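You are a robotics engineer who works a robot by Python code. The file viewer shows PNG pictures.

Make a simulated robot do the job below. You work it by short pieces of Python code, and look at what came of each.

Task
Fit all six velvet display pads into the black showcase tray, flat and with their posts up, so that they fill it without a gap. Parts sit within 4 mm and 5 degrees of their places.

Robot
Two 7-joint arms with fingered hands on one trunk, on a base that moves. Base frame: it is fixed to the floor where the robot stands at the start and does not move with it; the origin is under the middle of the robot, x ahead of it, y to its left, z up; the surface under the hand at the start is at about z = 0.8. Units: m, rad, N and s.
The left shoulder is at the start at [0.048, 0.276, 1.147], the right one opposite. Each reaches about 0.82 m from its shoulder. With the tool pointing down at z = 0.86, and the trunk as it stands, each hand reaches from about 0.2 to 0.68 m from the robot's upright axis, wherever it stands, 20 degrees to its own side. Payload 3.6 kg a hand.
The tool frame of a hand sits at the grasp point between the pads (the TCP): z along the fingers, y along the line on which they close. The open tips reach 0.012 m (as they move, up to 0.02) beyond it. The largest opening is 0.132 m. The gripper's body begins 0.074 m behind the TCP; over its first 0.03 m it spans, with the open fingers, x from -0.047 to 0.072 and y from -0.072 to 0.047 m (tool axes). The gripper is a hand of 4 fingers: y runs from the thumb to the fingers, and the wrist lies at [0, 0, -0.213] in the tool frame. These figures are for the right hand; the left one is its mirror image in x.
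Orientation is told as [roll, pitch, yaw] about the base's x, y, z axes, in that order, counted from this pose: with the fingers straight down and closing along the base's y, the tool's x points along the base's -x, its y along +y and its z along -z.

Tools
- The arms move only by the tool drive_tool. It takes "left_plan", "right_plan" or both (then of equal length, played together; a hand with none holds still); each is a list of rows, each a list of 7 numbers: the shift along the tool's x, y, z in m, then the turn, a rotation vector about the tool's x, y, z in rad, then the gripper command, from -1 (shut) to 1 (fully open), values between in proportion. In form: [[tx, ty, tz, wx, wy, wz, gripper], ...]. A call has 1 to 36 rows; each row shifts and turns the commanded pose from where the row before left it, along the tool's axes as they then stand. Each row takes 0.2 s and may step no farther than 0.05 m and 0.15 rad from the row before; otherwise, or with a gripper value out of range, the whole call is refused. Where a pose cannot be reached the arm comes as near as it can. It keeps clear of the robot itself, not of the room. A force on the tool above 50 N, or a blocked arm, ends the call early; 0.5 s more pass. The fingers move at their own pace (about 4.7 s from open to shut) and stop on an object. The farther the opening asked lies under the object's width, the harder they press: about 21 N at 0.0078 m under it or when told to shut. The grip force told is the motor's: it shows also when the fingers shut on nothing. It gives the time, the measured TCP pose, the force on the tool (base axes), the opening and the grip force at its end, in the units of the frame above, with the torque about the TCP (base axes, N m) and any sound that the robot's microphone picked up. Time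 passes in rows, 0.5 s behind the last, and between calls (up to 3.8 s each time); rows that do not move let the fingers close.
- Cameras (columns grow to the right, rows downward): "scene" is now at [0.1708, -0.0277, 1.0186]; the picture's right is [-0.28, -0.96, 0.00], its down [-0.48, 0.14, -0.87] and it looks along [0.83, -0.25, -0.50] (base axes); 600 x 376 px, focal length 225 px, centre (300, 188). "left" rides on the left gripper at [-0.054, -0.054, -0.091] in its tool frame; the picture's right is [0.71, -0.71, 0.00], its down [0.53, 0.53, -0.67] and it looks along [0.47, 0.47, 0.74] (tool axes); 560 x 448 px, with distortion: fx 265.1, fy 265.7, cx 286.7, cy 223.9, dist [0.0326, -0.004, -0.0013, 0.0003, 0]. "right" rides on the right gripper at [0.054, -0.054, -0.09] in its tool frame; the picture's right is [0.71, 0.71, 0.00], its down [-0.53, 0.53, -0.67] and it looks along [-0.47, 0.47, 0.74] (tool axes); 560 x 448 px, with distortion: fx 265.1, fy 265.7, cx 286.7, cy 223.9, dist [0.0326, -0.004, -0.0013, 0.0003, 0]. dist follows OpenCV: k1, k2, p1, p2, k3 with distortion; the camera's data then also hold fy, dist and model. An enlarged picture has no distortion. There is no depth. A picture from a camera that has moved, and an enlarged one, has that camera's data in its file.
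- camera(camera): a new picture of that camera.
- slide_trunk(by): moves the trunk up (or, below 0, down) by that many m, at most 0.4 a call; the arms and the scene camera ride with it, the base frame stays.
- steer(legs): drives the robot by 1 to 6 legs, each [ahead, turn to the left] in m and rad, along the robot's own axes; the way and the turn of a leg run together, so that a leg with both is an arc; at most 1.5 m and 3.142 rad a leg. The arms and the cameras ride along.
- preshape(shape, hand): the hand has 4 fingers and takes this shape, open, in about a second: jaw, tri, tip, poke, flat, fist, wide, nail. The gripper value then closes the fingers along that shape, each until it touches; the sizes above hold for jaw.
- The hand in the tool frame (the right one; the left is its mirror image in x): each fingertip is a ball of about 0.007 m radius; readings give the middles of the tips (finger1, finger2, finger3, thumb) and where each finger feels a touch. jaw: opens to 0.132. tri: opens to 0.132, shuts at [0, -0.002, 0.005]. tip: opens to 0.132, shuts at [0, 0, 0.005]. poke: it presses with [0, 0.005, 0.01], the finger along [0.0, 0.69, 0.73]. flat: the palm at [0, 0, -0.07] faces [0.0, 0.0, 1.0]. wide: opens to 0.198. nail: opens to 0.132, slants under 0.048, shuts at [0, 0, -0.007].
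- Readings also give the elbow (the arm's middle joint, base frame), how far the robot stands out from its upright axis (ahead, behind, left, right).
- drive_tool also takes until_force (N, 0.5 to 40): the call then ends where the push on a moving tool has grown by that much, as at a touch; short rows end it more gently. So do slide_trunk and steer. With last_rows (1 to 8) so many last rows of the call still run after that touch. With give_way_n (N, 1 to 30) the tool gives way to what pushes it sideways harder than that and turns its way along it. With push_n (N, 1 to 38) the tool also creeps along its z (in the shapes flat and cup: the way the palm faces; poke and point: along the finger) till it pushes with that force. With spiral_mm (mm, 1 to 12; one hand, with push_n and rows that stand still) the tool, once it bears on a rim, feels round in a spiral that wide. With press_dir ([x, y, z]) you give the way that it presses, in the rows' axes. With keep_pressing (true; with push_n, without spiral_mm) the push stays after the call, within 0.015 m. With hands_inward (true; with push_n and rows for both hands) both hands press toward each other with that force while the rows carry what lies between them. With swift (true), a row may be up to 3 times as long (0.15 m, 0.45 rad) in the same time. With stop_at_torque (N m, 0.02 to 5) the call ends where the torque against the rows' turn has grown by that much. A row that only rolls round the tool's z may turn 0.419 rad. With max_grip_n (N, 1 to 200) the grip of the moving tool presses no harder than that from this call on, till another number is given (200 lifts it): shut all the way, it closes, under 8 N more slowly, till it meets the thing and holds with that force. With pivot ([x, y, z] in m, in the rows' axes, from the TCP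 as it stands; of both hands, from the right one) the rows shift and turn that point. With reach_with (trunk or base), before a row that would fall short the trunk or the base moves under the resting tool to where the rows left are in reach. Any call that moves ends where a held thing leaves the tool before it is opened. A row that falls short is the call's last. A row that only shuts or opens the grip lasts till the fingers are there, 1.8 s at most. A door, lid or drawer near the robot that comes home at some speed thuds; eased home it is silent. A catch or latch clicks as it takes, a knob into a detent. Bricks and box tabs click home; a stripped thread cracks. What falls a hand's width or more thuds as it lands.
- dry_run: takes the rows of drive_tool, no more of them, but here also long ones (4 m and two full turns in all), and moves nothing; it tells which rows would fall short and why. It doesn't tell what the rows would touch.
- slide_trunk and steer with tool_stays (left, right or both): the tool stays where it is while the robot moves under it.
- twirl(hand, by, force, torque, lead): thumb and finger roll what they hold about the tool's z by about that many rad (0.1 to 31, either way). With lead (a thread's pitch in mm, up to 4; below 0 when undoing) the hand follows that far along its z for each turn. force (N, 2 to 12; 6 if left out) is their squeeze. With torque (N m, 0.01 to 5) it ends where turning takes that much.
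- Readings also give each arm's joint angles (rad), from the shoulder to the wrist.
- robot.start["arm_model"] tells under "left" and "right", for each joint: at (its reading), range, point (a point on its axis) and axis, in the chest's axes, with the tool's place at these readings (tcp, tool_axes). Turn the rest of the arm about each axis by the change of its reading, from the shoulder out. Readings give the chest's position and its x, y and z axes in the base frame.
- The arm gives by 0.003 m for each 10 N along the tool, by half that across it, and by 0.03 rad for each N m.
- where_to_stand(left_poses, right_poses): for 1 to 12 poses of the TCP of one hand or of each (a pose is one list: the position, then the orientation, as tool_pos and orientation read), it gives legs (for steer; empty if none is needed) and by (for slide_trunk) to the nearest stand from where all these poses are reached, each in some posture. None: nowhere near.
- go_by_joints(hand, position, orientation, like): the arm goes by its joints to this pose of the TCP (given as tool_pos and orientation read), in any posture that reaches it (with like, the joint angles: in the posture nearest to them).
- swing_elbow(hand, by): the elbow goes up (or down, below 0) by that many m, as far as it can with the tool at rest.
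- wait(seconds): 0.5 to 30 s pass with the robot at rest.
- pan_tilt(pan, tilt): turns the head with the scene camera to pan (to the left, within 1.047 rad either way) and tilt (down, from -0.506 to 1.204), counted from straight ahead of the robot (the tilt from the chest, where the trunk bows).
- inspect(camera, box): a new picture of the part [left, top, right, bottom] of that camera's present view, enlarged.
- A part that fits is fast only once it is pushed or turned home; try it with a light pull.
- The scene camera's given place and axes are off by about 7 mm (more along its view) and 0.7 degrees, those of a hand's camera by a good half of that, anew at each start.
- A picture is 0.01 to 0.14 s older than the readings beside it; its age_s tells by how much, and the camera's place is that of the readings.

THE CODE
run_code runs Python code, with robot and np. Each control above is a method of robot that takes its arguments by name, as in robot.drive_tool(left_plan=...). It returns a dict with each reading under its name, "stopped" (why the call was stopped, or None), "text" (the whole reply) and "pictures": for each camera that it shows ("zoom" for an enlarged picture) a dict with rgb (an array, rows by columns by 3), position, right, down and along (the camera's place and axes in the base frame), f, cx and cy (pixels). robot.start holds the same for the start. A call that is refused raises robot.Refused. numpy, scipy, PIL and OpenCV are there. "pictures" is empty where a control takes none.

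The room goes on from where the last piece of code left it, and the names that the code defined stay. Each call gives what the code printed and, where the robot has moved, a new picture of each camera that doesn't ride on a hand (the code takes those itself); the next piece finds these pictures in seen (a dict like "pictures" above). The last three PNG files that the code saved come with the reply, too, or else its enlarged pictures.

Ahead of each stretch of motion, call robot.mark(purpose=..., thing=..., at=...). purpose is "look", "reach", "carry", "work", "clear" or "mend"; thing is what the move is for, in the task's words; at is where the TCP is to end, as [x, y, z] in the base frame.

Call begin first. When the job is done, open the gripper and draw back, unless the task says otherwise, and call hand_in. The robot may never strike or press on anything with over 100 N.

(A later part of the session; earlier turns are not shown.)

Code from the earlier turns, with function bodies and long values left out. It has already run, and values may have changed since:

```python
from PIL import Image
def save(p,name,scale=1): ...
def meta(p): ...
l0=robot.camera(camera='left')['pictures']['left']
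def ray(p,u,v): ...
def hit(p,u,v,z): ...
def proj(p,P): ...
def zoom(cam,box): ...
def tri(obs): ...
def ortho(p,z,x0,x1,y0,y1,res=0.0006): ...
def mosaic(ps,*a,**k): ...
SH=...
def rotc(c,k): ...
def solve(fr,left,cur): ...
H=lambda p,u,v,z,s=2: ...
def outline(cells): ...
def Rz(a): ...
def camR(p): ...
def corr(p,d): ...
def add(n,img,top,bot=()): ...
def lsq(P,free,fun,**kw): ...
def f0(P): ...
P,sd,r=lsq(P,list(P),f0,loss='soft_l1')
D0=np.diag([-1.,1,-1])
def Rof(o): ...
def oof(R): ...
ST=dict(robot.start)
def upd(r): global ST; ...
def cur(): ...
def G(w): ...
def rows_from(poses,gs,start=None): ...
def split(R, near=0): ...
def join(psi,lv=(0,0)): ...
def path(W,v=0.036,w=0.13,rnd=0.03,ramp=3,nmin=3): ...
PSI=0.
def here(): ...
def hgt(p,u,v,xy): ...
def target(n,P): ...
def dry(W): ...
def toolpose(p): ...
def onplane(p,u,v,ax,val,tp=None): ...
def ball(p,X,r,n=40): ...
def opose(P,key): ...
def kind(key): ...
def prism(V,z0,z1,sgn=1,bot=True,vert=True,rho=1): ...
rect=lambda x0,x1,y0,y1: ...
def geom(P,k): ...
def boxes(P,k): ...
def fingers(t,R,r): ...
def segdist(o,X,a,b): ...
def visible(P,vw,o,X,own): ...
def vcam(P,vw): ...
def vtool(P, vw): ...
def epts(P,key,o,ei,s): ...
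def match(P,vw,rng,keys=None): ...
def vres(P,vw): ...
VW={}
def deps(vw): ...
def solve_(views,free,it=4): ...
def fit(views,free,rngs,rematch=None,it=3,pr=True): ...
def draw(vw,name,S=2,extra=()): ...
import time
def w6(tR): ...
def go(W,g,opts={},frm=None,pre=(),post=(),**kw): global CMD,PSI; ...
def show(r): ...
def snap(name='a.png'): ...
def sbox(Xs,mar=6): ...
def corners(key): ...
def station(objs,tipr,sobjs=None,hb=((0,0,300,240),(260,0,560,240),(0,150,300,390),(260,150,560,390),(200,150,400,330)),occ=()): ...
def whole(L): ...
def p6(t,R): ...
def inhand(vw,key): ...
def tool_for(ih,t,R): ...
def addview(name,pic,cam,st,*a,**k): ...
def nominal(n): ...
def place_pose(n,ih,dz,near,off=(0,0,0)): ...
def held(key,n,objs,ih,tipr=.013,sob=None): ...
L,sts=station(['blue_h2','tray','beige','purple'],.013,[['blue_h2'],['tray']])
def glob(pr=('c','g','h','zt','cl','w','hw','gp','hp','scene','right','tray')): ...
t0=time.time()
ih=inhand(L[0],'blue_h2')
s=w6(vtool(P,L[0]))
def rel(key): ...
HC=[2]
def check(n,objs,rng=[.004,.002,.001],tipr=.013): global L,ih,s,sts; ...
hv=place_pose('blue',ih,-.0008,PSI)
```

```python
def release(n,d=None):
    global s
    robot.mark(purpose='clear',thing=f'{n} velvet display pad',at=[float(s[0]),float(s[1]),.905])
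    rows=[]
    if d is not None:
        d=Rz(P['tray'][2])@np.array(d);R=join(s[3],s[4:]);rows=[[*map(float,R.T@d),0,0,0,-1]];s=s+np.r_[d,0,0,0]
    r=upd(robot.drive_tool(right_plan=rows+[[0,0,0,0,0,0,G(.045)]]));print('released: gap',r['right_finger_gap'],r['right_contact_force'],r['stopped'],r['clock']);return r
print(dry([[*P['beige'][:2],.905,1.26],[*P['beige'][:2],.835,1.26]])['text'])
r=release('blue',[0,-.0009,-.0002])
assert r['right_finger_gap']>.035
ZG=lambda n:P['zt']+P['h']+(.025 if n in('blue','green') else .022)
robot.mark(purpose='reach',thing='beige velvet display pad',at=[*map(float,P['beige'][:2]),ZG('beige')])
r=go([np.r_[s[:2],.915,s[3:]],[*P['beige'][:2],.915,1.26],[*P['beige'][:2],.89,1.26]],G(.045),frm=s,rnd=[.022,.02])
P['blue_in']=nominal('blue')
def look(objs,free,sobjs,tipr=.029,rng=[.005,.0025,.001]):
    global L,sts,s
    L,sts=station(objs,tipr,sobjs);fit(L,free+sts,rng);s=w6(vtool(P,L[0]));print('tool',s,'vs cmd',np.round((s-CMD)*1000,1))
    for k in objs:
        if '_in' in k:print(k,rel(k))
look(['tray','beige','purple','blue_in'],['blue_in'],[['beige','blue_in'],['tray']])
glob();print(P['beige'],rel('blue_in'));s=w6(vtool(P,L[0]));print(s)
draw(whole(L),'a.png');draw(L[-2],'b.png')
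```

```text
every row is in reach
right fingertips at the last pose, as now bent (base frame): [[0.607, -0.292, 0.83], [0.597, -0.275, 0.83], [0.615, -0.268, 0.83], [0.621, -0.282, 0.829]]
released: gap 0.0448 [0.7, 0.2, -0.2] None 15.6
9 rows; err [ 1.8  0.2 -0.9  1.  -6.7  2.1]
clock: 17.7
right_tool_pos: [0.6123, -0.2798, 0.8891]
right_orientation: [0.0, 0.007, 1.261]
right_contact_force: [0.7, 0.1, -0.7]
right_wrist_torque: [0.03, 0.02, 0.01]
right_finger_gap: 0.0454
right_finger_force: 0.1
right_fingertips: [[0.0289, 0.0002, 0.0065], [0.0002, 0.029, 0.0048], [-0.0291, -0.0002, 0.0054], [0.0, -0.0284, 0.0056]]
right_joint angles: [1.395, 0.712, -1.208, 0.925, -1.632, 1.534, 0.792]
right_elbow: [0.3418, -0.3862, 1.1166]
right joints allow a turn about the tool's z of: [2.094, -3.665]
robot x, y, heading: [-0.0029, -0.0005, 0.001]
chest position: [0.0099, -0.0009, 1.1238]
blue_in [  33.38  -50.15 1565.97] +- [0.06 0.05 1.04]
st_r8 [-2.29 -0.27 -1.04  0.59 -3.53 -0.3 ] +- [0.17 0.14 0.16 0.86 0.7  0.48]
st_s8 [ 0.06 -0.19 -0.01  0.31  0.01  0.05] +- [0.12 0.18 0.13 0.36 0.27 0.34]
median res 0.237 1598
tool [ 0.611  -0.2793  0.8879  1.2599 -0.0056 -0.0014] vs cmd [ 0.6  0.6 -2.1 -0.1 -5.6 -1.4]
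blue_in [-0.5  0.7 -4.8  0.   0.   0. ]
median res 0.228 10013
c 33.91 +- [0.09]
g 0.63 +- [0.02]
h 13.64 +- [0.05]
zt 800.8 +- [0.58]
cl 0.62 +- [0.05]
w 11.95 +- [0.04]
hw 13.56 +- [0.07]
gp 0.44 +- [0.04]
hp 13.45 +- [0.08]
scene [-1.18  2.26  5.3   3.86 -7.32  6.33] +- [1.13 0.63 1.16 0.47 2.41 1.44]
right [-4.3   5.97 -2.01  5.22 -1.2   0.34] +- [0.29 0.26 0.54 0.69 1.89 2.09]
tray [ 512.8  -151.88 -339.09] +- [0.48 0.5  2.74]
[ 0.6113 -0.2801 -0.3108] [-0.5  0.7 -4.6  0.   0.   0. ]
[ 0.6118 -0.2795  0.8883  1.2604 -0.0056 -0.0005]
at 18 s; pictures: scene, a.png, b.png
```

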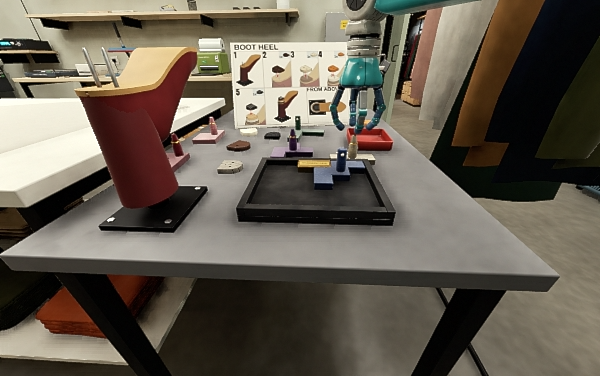

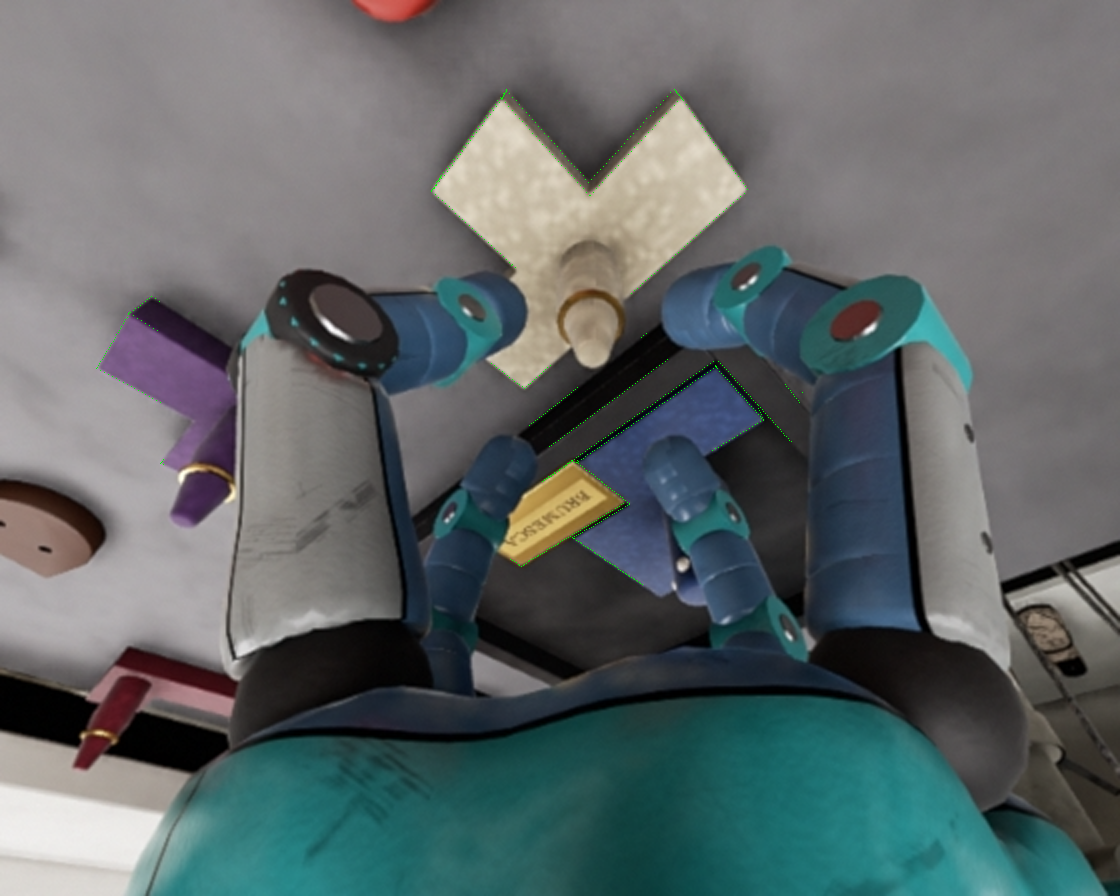

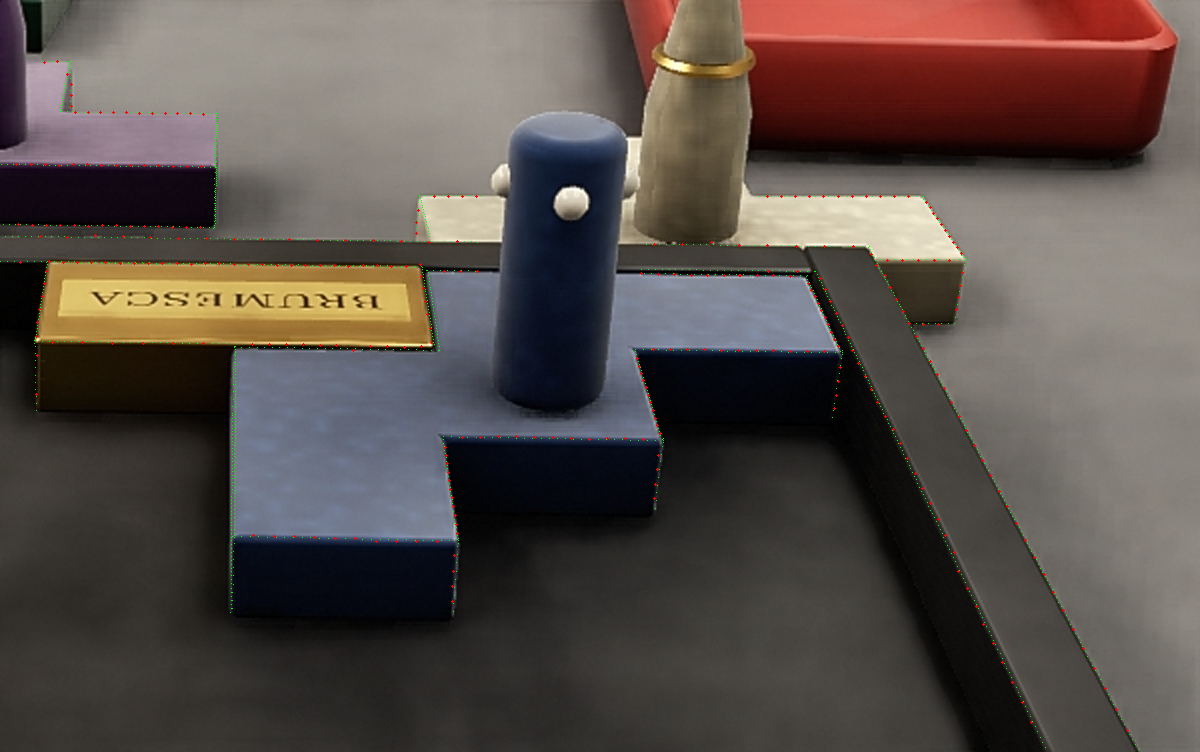

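```python
def grasp(n,objs,lean=(0,0),force=14):
    global L,sts,ih,s
    R=join(PSI,lean);tg=np.r_[P[n][:2],ZG(n)-.005]-R@[0,.0012,.005]
    robot.mark(purpose='reach',thing=f'{n} velvet display pad',at=list(map(float,tg)))
    r=go([[*tg[:2],tg[2]+.035,PSI,*lean],[*tg,PSI,*lean]],G(.045),opts=dict(max_grip_n=force),frm=s,post=[-1,-1],v=.02,ramp=2)
    key=n+'_h0';P[key]=np.r_[P[n],P['zt'],0,0];P[key][:2]+=(R@[0,.0013,0])[:2]
    L,sts=station([key]+objs,.014,[[key],['tray']]);fit(L,[key]+sts,[.004,.002,.001])
    ih=inhand(L[0],key);s=w6(vtool(P,L[0]));print('in hand',p6(ih[0],D0@ih[1]),'tool',s,np.round((s-CMD)*1000,1))
    draw(whole(L),'a.png');draw(L[-2],'b.png')
grasp('beige',['tray','purple','blue_in'])
```

```text
7 rows; err [-2.   0.2  2.1  1.   1.6  1.6]
clock: 21.2
right_tool_pos: [0.6104, -0.2802, 0.8385]
right_orientation: [0.002, -0.001, 1.261]
right_contact_force: [0.4, 0.0, -0.1]
right_mean force: [0.04, 0.07, 0.17]
right_wrist_torque: [0.03, -0.04, 0.02]
right_finger_gap: 0.014
right_finger_force: 13.6
right_fingertips: [[0.013, 0.0, 0.005], [0.0002, 0.0155, 0.0055], [-0.0152, -0.0006, 0.0042], [-0.0001, -0.012, 0.0049]]
right_touch: [[0.0091, 0.0011, 0.0051], [-0.001, 0.0121, 0.0049], [-0.0113, 0.0006, 0.0052], [-0.0001, -0.0083, 0.0047]]
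right_joint angles: [1.325, 0.67, -1.225, 0.878, -1.655, 1.445, 0.766]
right_elbow: [0.3436, -0.3792, 1.0937]
right joints allow a turn about the tool's z of: [2.269, -3.665]
robot x, y, heading: [-0.0029, -0.0005, 0.001]
chest position: [0.0099, -0.0011, 1.1238]
beige_h0 [ 610.06 -279.01 -316.49  801.01    1.26    6.78] +- [0.18 0.11 3.98 0.11 3.14 4.84]
st_r9 [-1.17 -0.45 -0.18  0.53 -0.52  0.27] +- [0.21 0.18 0.17 1.04 0.83 0.83]
st_s9 [ 0.   -0.02 -0.05  0.04 -0.1  -0.19] +- [0.11 0.2  0.14 0.42 0.28 0.38]
median res 0.233 1171
in hand [-0.0007  0.0017 -1.5771  0.0364  0.0067  0.0035] tool [ 0.6114 -0.2803  0.8374  1.2606  0.0025 -0.0007] [-1.   0.1  0.9  0.6  2.5 -0.7]
at 21 s; pictures: scene, a.png, b.png
```

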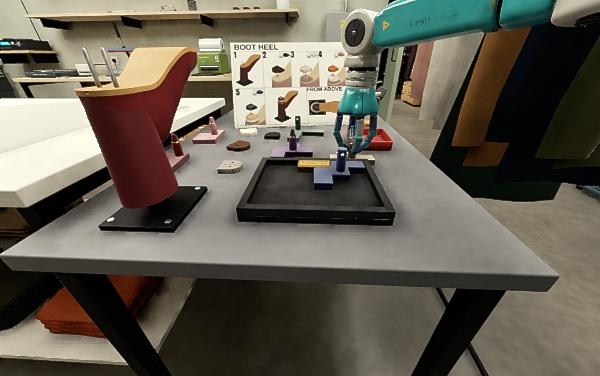

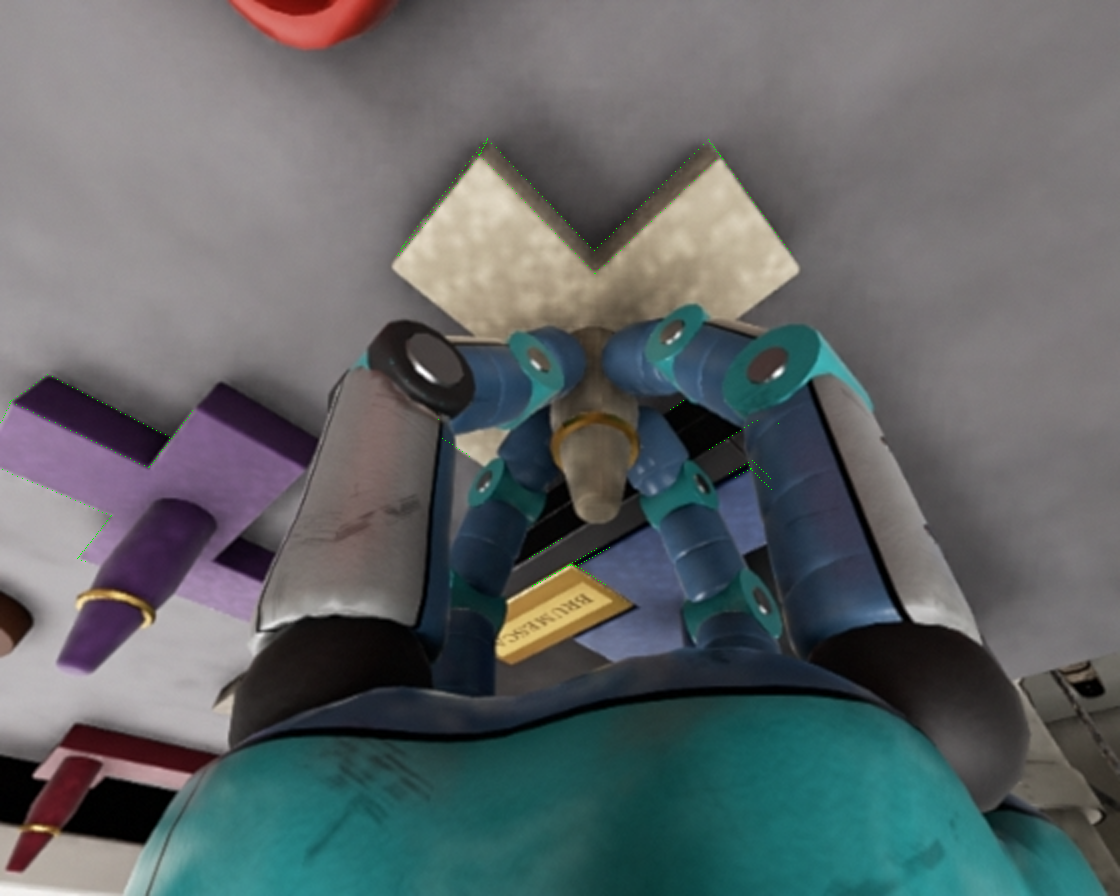

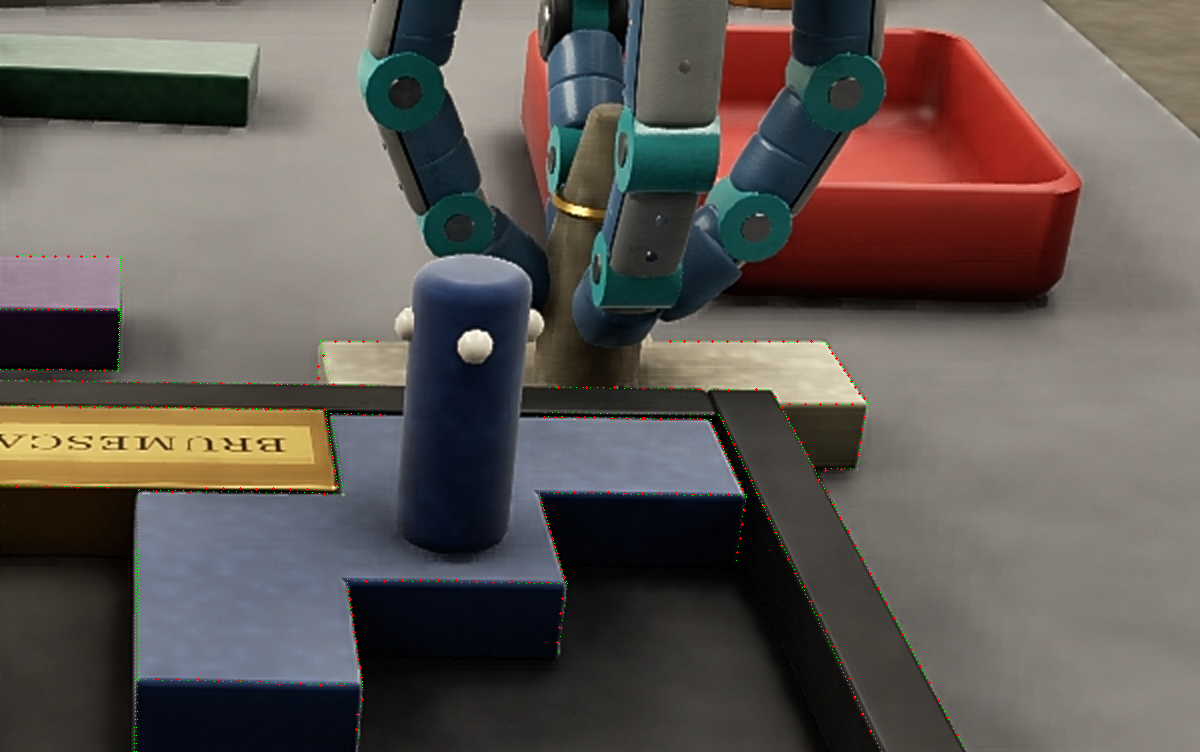

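```python
off=np.array([-.0004,.0002,0])
hv=place_pose('beige',ih,P['hw']+.003,2.8,off);hv[4:]=0;print(hv)
robot.mark(purpose='carry',thing='beige velvet display pad',at=list(map(float,place_pose('beige',ih,0,2.8)[:3])))
r=go([np.r_[s[:2],.925,s[3:]],np.r_[hv[:2],.932,hv[3:]],hv],-1,frm=s,rnd=[.04,.02],ramp=4)
check('beige',['tray','purple','blue_in']);draw(L[-2],'b.png');draw(whole(L),'a.png')
```

```text
[ 0.4856 -0.2304  0.8657  2.8088  0.      0.    ]
20 rows; err [-0.5  0.6 -0.1 -3.8 -1.5  7.9]
clock: 25.8
right_tool_pos: [0.4851, -0.2298, 0.8656]
right_orientation: [0.004, -0.007, 2.805]
right_contact_force: [0.1, -0.9, -0.1]
right_wrist_torque: [-0.01, -0.02, 0.0]
right_finger_gap: 0.0144
right_finger_force: 14.4
right_fingertips: [[0.013, 0.0, 0.005], [0.0, 0.0155, 0.0047], [-0.0152, -0.0006, 0.0042], [-0.0001, -0.012, 0.0049]]
right_touch: [[0.0097, 0.0011, 0.0046], [-0.001, 0.0105, 0.004], [-0.0112, 0.0008, 0.0055], [-0.001, -0.0084, 0.0051]]
right_joint angles: [1.262, 0.932, -1.213, 1.677, -1.663, 1.496, -0.243]
right_elbow: [0.3063, -0.4525, 1.1061]
right joints allow a turn about the tool's z of: [3.316, -2.618]
robot x, y, heading: [-0.0029, -0.0005, 0.001]
chest position: [0.0098, -0.0011, 1.1238]
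beige_h5 [ 485.3  -232.56 1229.42  828.92  -34.7    -1.01] +- [0.17 0.11 1.99 0.15 4.23 2.3 ]
st_r10 [ 0.61 -0.35 -0.79  0.27  0.22  0.  ] +- [0.19 0.19 0.11 1.05 1.08 0.88]
st_s10 [-0.04 -0.02  0.01  0.24 -0.09 -0.25] +- [0.11 0.23 0.14 0.54 0.28 0.42]
median res 0.218 977
in hand [-0.0009  0.0022 -1.5759  0.0361  0.0308  0.0208] 
tool [ 0.4871 -0.2308  0.8651  2.8051  0.0012  0.0085] vs cmd [ 1.6 -0.4 -0.7 -3.7  1.2  8.5] 
rel to place (u,v,yaw,z,rx,ry) [  0.9  -0.4  -2.3  16.1 -32.4 -12.5]
at 26 s; pictures: scene, b.png, a.png
```

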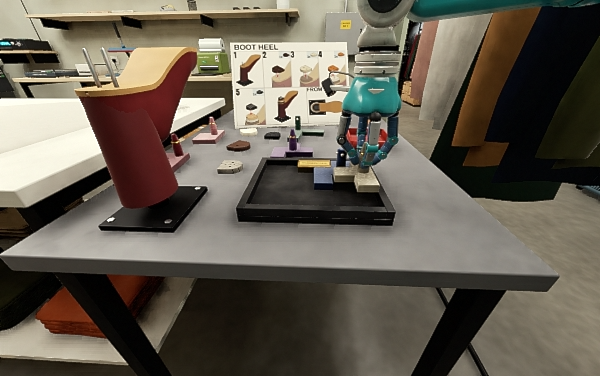

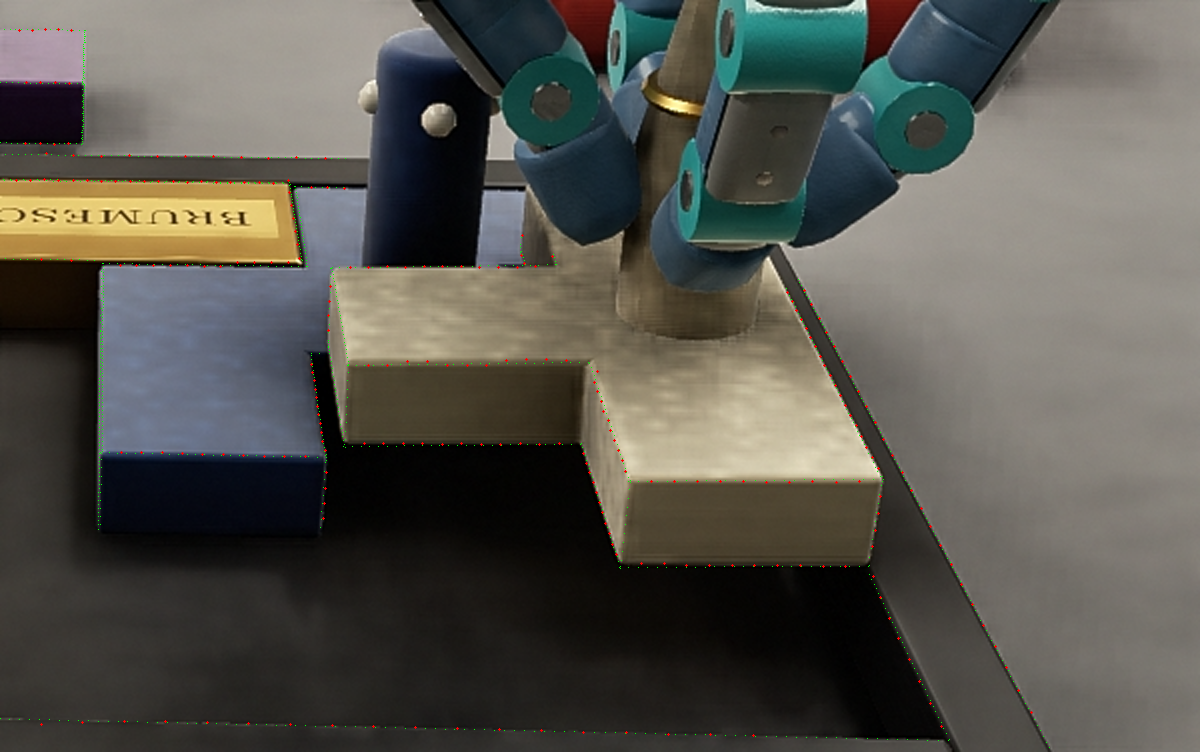

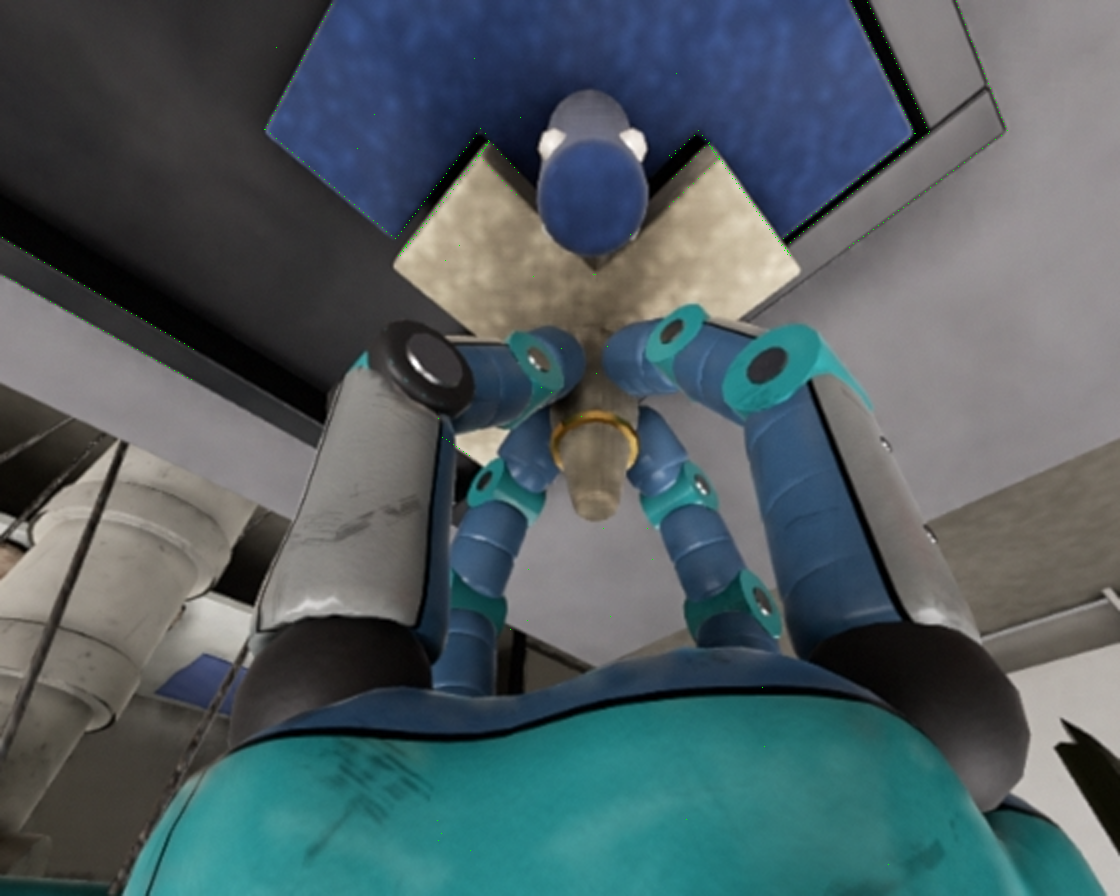

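```python
off=np.array([-.0005,.0003,-.002])
h1=place_pose('beige',ih,P['hw']+.0015,PSI,off);h2=place_pose('beige',ih,-.0005,PSI,off)
r=go([h1,h2],-1,frm=s,v=.0045,w=.03,ramp=1,rnd=.001,opts=dict(until_force=5))
check('beige',['tray','purple','blue_in']);draw(L[-2],'b.png');draw(whole(L),'a.png')
```

```text
6 rows; err [-2.9  0.3  1.4  9.2 -4.2 -0.2]
clock: 27.5
right_tool_pos: [0.4832, -0.2306, 0.8499]
right_orientation: [-0.027, -0.019, 2.815]
right_contact_force: [0.2, -0.7, 0.0]
right_wrist_torque: [-0.02, 0.01, -0.01]
right_finger_gap: 0.0144
right_finger_force: 13.5
right_fingertips: [[0.013, 0.0, 0.005], [0.0, 0.0155, 0.0047], [-0.0152, -0.0006, 0.0042], [-0.0001, -0.012, 0.0049]]
right_touch: [[0.01, 0.0005, 0.0054], [-0.0016, 0.0112, 0.0044], [-0.011, 0.0013, 0.0043], [-0.0013, -0.0077, 0.0053]]
right_joint angles: [1.223, 0.934, -1.211, 1.676, -1.674, 1.45, -0.265]
right_elbow: [0.301, -0.4594, 1.0958]
right joints allow a turn about the tool's z of: [3.316, -2.618]
robot x, y, heading: [-0.0029, -0.0005, 0.001]
chest position: [0.0097, -0.0011, 1.1238]
beige_h6 [ 483.57 -231.03 1235.32  813.39  -19.44   -5.79] +- [0.15 0.13 3.48 0.16 4.59 2.42]
st_r11 [ 0.5  -1.24 -0.53  0.4   0.82  0.03] +- [0.17 0.18 0.11 1.04 1.07 0.9 ]
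st_s11 [ 0.03  0.05 -0.03  0.01 -0.11 -0.35] +- [0.11 0.23 0.14 0.53 0.28 0.42]
median res 0.215 959
in hand [-0.0007  0.0027 -1.577   0.0359  0.0458  0.0329] 
tool [ 0.4855 -0.23    0.8493  2.8123  0.0345  0.0105] vs cmd [-0.6  0.9  0.8  6.7 -1.3  1. ] 
rel to place (u,v,yaw,z,rx,ry) [ -1.2   0.4   3.6   0.6 -16.4 -11.9]
at 28 s; pictures: scene, b.png, a.png
```

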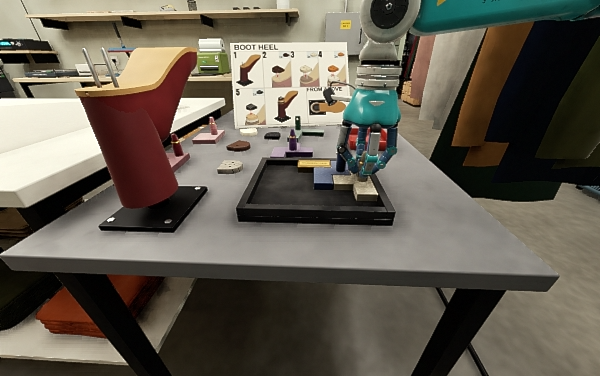

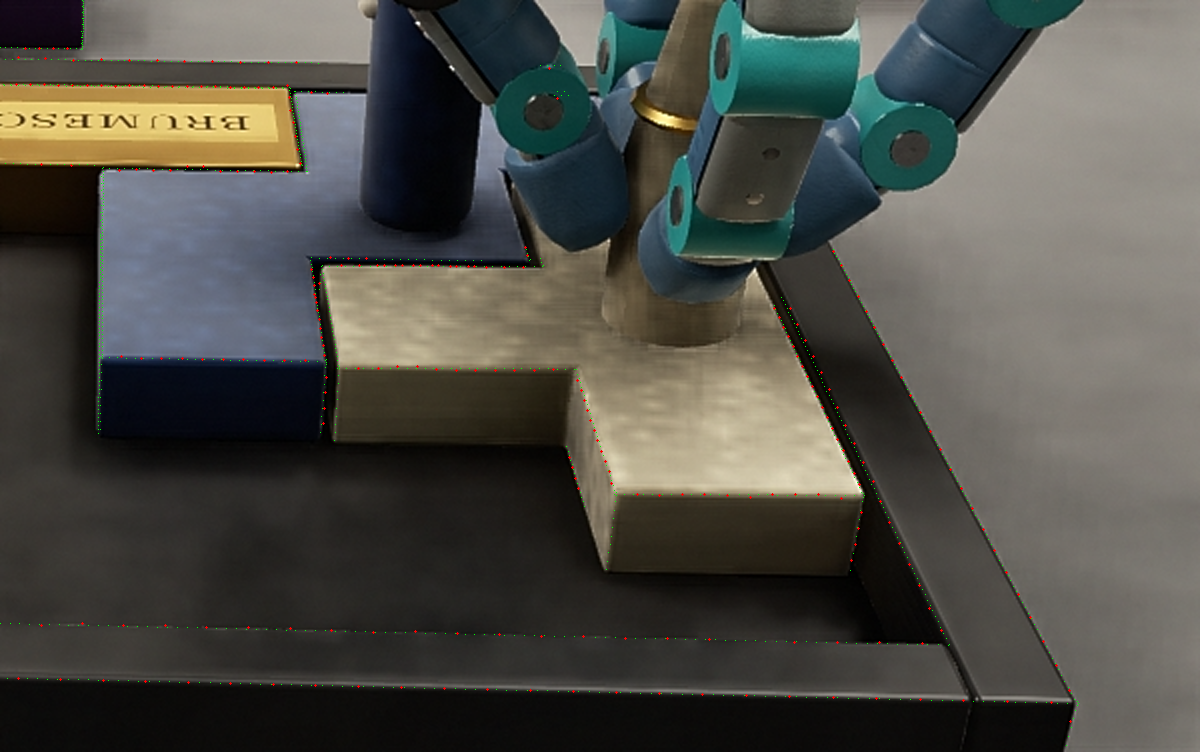

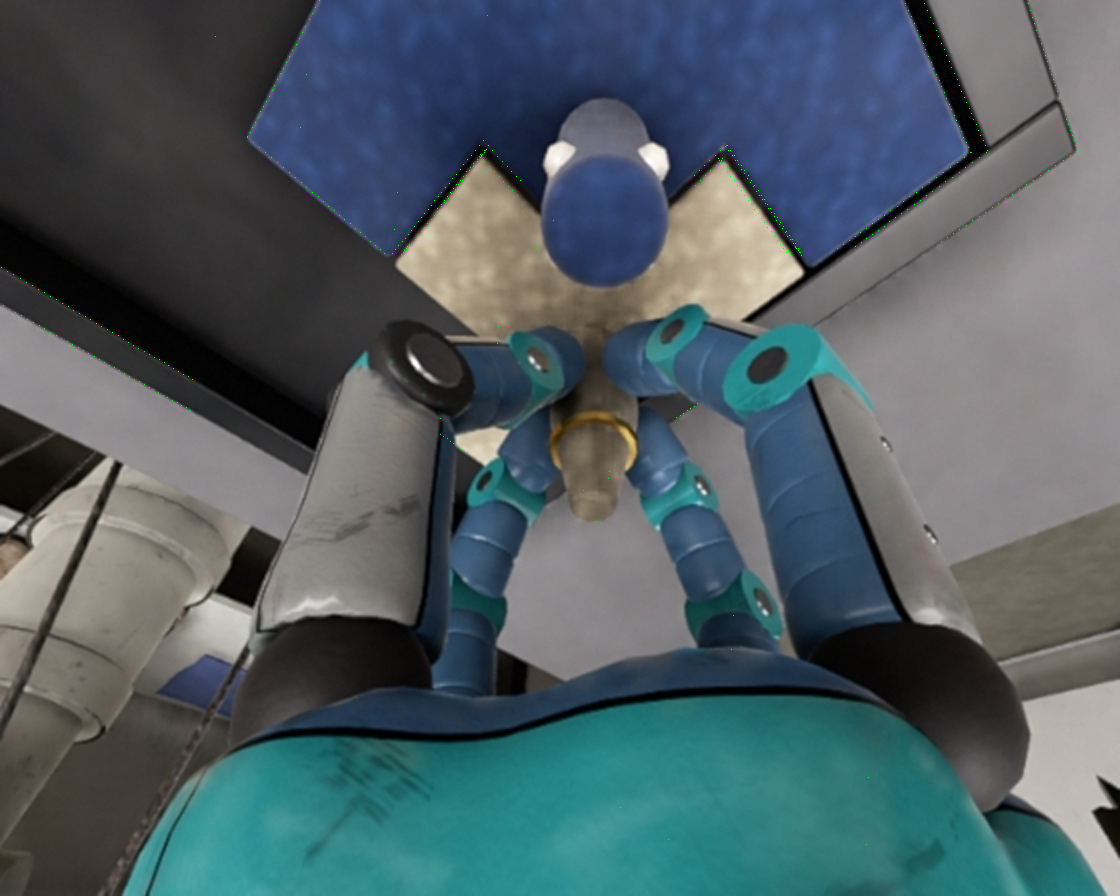

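```python
r=release('beige',[.0014,0,-.0008])
assert r['right_finger_gap']>.035
r=go([np.r_[s[:2],.915,PSI,0,0]],G(.045),frm=s,ramp=2)
P['beige_in']=nominal('beige')
look(['tray','purple','blue_in','beige_in'],['blue_in','beige_in'],[['beige_in','blue_in'],['tray']])
glob();print(rel('blue_in'),rel('beige_in'));s=w6(vtool(P,L[0]))
draw(whole(L),'a.png');draw(L[-2],'b.png')
TA=-.339;UV=lambda p:(Rz(-TA)@np.r_[p[:2],0])[:2];XY=lambda u,v:(Rz(TA)@[u,v,0])[:2]
for n in SH:print(n,UV(P[n]),UV(target(n,P)))
def vdry(W,head,d):
    x,y,h=ST['robot x, y, heading'];o=np.array([x+d*np.cos(head),y+d*np.sin(head),0]);Q=[]
    for w in W:Q.append([*(Rz(h-head)@(np.array(w[:3])-o)+[x,y,0]),w[3]+h-head])
    return dry(Q)['text'].split('right fingertips')[0]
hd=np.radians(54)+TA;dg=np.radians
print(hd)
print('purple',vdry([[*s[:3],2.8],[*P['purple'][:2],.836,dg(150)],[*target('purple',P)[:2],.85,dg(60)]],hd,0))
print('green pick',vdry([[*P['green'][:2],.836,dg(55)]],hd,.15))
print('GR',vdry([[*target('green',P)[:2],.93,dg(235)],[*target('green',P)[:2],.85,dg(235)]],hd,.03))
print('pink pick',vdry([[*P['pink'][:2],.836,dg(235)]],hd,.19))
print('PI',vdry([[*target('pink',P)[:2],.93,dg(145)],[*target('pink',P)[:2],.85,dg(145)]],hd,0))
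print('shelf',H(l0,605,485,0),H(l0,575,510,0.1),H(l0,360,570,.1))
```

```text
released: gap 0.0455 [-0.8, 0.0, 0.0] None 28.9
4 rows; err [-3.2  0.1 -0.2  1.4 -5.5 -6.6]
clock: 30.1
right_tool_pos: [0.4836, -0.2303, 0.9148]
right_orientation: [0.003, 0.008, 2.807]
right_contact_force: [0.0, 0.1, -0.7]
right_wrist_torque: [0.01, 0.02, -0.01]
right_finger_gap: 0.0459
right_finger_force: 0.0
right_fingertips: [[0.0293, -0.0002, 0.005], [-0.0004, 0.0296, 0.0052], [-0.029, -0.0004, 0.0053], [-0.0003, -0.0291, 0.0053]]
right_joint angles: [1.347, 0.976, -1.19, 1.719, -1.59, 1.555, -0.222]
right_elbow: [0.3029, -0.4581, 1.1351]
right joints allow a turn about the tool's z of: [3.142, -2.793]
robot x, y, heading: [-0.0029, -0.0005, 0.001]
chest position: [0.0106, 0.0011, 1.1239]
blue_in [  33.13  -50.29 1574.21] +- [0.1  0.07 1.47]
beige_in [   0.13  -84.95 1574.08] +- [0.09 0.05 1.26]
st_r12 [-0.67 -0.73 -0.23 -0.48  0.39 -0.15] +- [0.22 0.23 0.14 0.98 0.96 0.65]
st_s12 [ 0.02 -0.2   0.01  0.52 -0.   -0.02] +- [0.11 0.22 0.14 0.48 0.27 0.41]
median res 0.227 1287
tool [ 0.4851 -0.2297  0.9149  2.8063 -0.0031 -0.0045] vs cmd [-1.7  0.8 -0.1  0.7 -3.1 -4.5]
blue_in [-0.8  0.6  3.4  0.   0.   0. ]
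beige_in [ 0.1 -0.2  3.3  0.   0.   0. ]
median res 0.223 14408
c 33.89 +- [0.08]
g 0.55 +- [0.02]
h 13.61 +- [0.04]
zt 800.95 +- [0.51]
cl 0.66 +- [0.04]
w 11.94 +- [0.03]
hw 13.54 +- [0.06]
gp 0.43 +- [0.03]
hp 13.48 +- [0.06]
scene [-1.22  2.2   5.33  3.98 -7.58  6.41] +- [1.06 0.56 1.   0.37 2.3  1.36]
right [-4.25  6.02 -1.96  5.19 -1.13  0.27] +- [0.28 0.25 0.48 0.62 1.8  2.  ]
tray [ 512.8  -151.68 -339.04] +- [0.42 0.4  2.63]
[-0.7  0.7 -1.6  0.   0.   0. ] [ 0.2 -0.1  2.5  0.   0.   0. ]
blue [ 0.4791 -0.1693] [ 0.5679 -0.0233]
purple [0.7157 0.081 ] [0.5679 0.0783]
green [0.8971 0.0791] [0.4663 0.0444]
beige [ 0.6696 -0.0606] [ 0.534  -0.0572]
pink [0.8411 0.3335] [ 0.4663 -0.0233]
red [0.6675 0.3528] [0.5002 0.1122]
0.603477796076938
purple every row is in reach

green pick every row is in reach

GR every row is in reach

pink pick every row is in reach

PI every row is in reach

shelf [-0.4908  0.8535  0.    ] [-0.4278  0.9292  0.1   ] [-0.1164  1.6846  0.1   ]
at 30 s; pictures: scene, a.png, b.png
```

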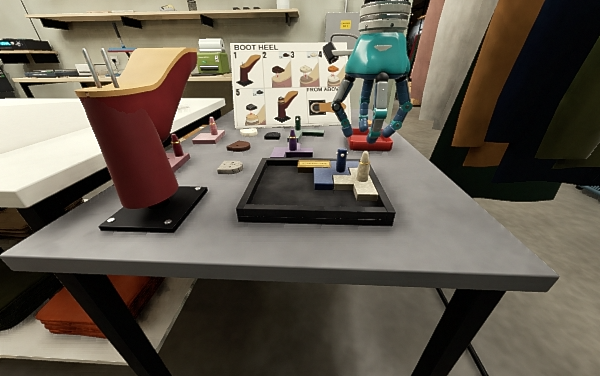

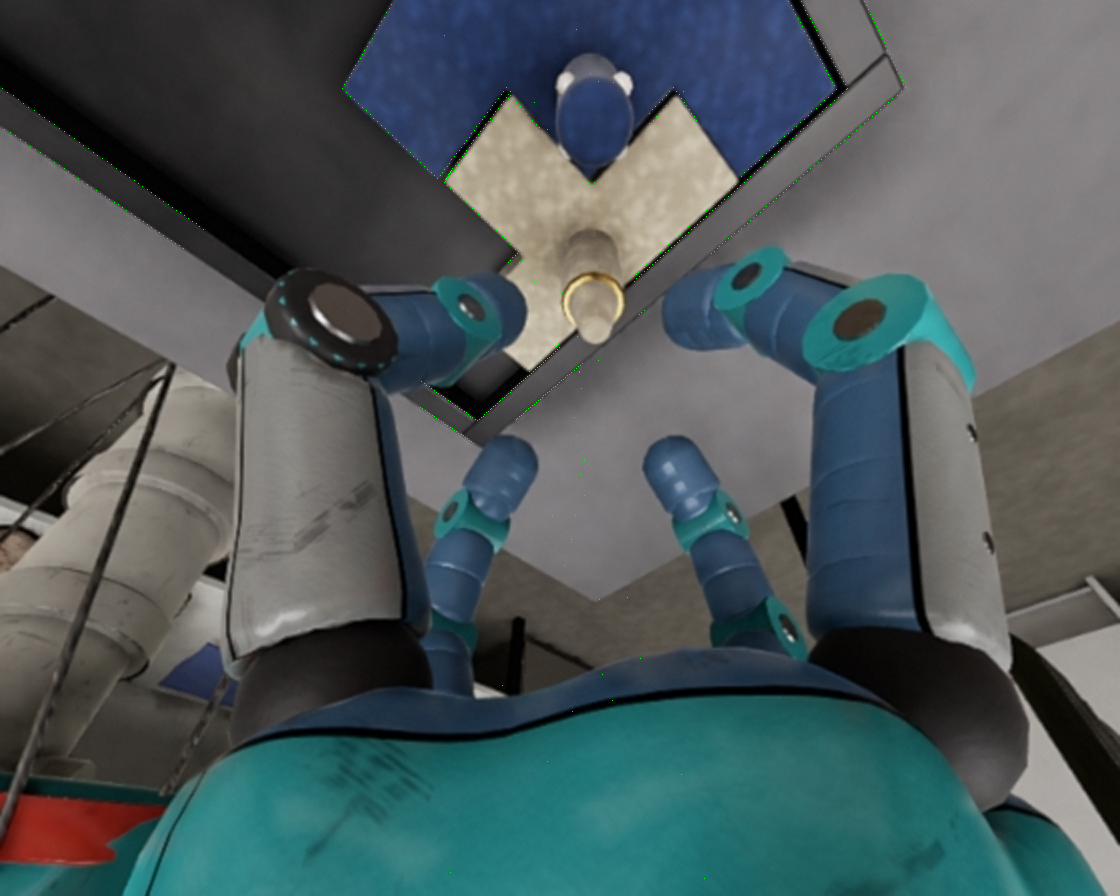

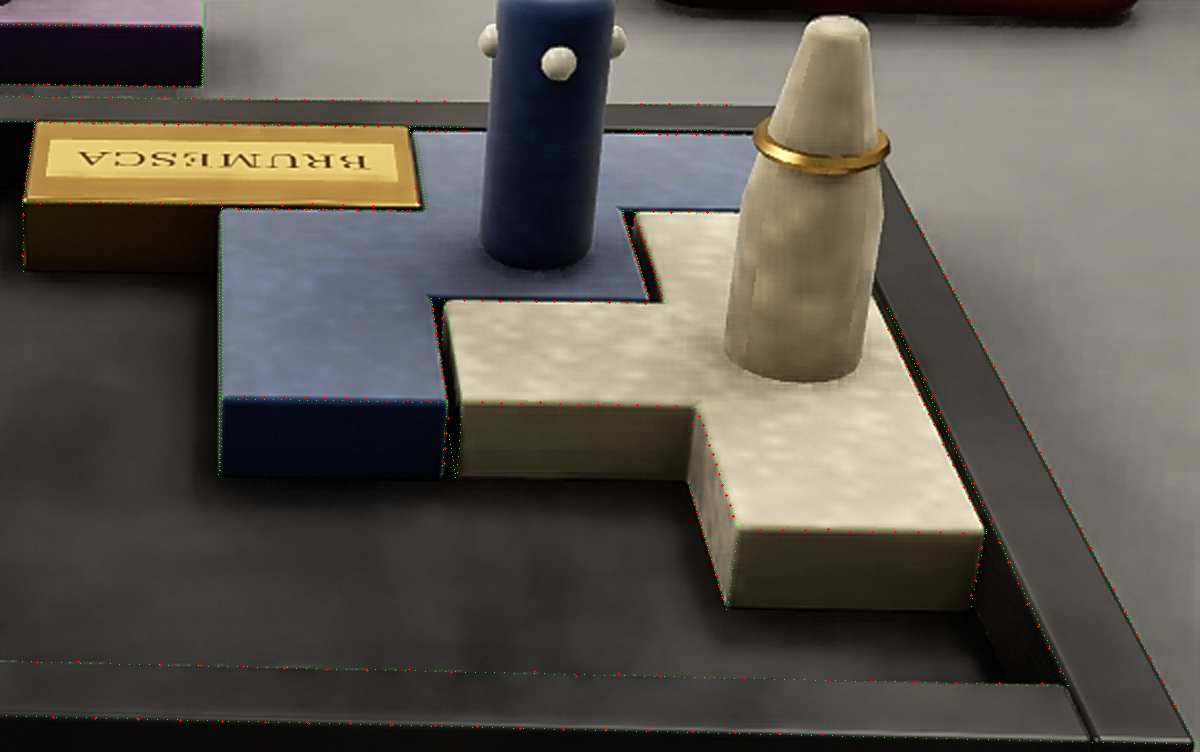

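```python
robot.mark(purpose='reach',thing='purple velvet display pad',at=[*map(float,P['purple'][:2]),ZG('purple')])
r=upd(robot.steer(legs=[[0,0.60]],tool_stays='right'));print(r['text'])
r=upd(robot.pan_tilt(pan=-1.04,tilt=0.524));print(r['text'].split('right_tool_pos')[0][:20],r['right_tool_pos'],r['right_orientation'],r['robot x, y, heading'])
```

```text
clock: 34.5
left_tool_pos: [0.3508, 0.2212, 1.1174]
left_orientation: [-0.003, -0.005, 0.324]
left_contact_force: [-0.2, -0.3, -0.1]
left_wrist_torque: [-0.01, -0.01, -0.03]
left_finger_gap: 0.1319
left_finger_force: 0.2
left_shape: jaw
left_fingertips: [[-0.073, -0.0003, 0.0054], [-0.0002, 0.0723, 0.005], [0.0728, -0.0003, 0.0045], [0.0007, -0.0733, 0.0051]]
left_joint angles: [1.726, 0.838, -0.976, 1.773, -1.237, 1.885, -0.138]
left_elbow: [0.207, 0.4521, 1.2346]
right_tool_pos: [0.4898, -0.2148, 0.9142]
right_orientation: [0.0, 0.008, 2.841]
right_contact_force: [0.4, 0.5, -0.8]
right_wrist_torque: [0.02, 0.01, 0.03]
right_finger_gap: 0.0459
right_finger_force: 0.2
right_shape: jaw
right_fingertips: [[0.0293, -0.0002, 0.005], [-0.0004, 0.0296, 0.0052], [-0.029, -0.0004, 0.0053], [-0.0003, -0.0291, 0.0053]]
right_joint angles: [1.189, 1.358, -1.134, 2.033, -1.55, 1.478, -0.049]
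right_elbow: [0.3634, -0.4745, 1.1515]
the right forearm leant on something, up to 17 N
trunk travel left (down, up): [-0.401, 0.275]
robot x, y, heading: [0.003, -0.0165, 0.286]
stands out: [0.515, 0.258, 0.457, 0.611]
chest position: [0.0099, -0.0135, 1.124]
chest axes: [[0.9585, 0.2827, -0.0377], [-0.2829, 0.9592, -0.0005], [0.036, 0.0111, 0.9993]]
head pan, tilt: [-0.288, 0.524]
stops so far: 1
stopped in leg 1: the robot was blocked (right forearm on something outside, right, 1.11 m up); the commanded pose is now the measured one
clock: 36.0
left_too [0.49, -0.2148, 0.9142] [0.0, 0.008, 2.841] [0.0029, -0.0165, 0.286]
at 36 s; pictures: scene
```

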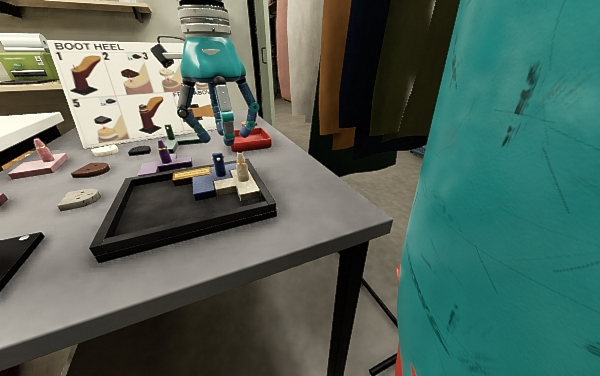

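```python
sA=robot.camera(camera='scene')['pictures']['scene'];rA=robot.camera(camera='right')['pictures']['right'];lA=robot.camera(camera='left')['pictures']['left']
print(meta(sA));print(r['text'])
def gam(p,name,S=2,g=.5):
    im=np.asarray(p['rgb']).astype(float);Image.fromarray((255*(im/255)**g).astype(np.uint8)).resize((im.shape[1]*S,im.shape[0]*S),Image.LANCZOS).save(name)
gam(sA,'a.png');gam(rA,'b.png',g=.7);gam(lA,'c.png',g=.7)
```

```text
{'position': array([ 0.1473, -0.0605,  1.0186]), 'right': array([-0.6857, -0.7279,  0.0007]), 'down': array([-0.3641,  0.3422, -0.8662]), 'along': array([ 0.6303, -0.5942, -0.4997]), 'f': 224.6, 'cx': 300.0, 'cy': 188.0, 'age_s': 0.024}
clock: 36.0
left_tool_pos: [0.3513, 0.2212, 1.1172]
left_orientation: [-0.003, -0.005, 0.324]
left_contact_force: [0.2, 0.2, 0.0]
left_wrist_torque: [0.02, -0.01, 0.02]
left_finger_gap: 0.1319
left_finger_force: 0.1
left_shape: jaw
left_fingertips: [[-0.073, -0.0003, 0.0054], [-0.0002, 0.0723, 0.005], [0.0728, -0.0003, 0.0045], [0.0007, -0.0733, 0.0051]]
left_joint angles: [1.726, 0.838, -0.976, 1.773, -1.237, 1.885, -0.138]
left_elbow: [0.2093, 0.4514, 1.234]
right_tool_pos: [0.49, -0.2148, 0.9142]
right_orientation: [0.0, 0.008, 2.841]
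right_contact_force: [-0.3, 0.9, 0.3]
right_wrist_torque: [0.01, 0.03, 0.0]
right_finger_gap: 0.0459
right_finger_force: 0.1
right_shape: jaw
right_fingertips: [[0.0293, -0.0002, 0.005], [-0.0004, 0.0296, 0.0052], [-0.029, -0.0004, 0.0053], [-0.0003, -0.0291, 0.0053]]
right_joint angles: [1.19, 1.358, -1.134, 2.033, -1.55, 1.478, -0.049]
right_elbow: [0.3634, -0.4745, 1.1515]
the right forearm leant on something, up to 7 N
trunk travel left (down, up): [-0.401, 0.275]
robot x, y, heading: [0.0029, -0.0165, 0.286]
stands out: [0.515, 0.25, 0.458, 0.611]
chest position: [0.0103, -0.0133, 1.1239]
chest axes: [[0.9587, 0.2819, -0.0381], [-0.2822, 0.9594, -0.0006], [0.0364, 0.0113, 0.9993]]
head pan, tilt: [-1.042, 0.524]
stops so far: 1
at 36 s; pictures: a.png, b.png, c.png
```

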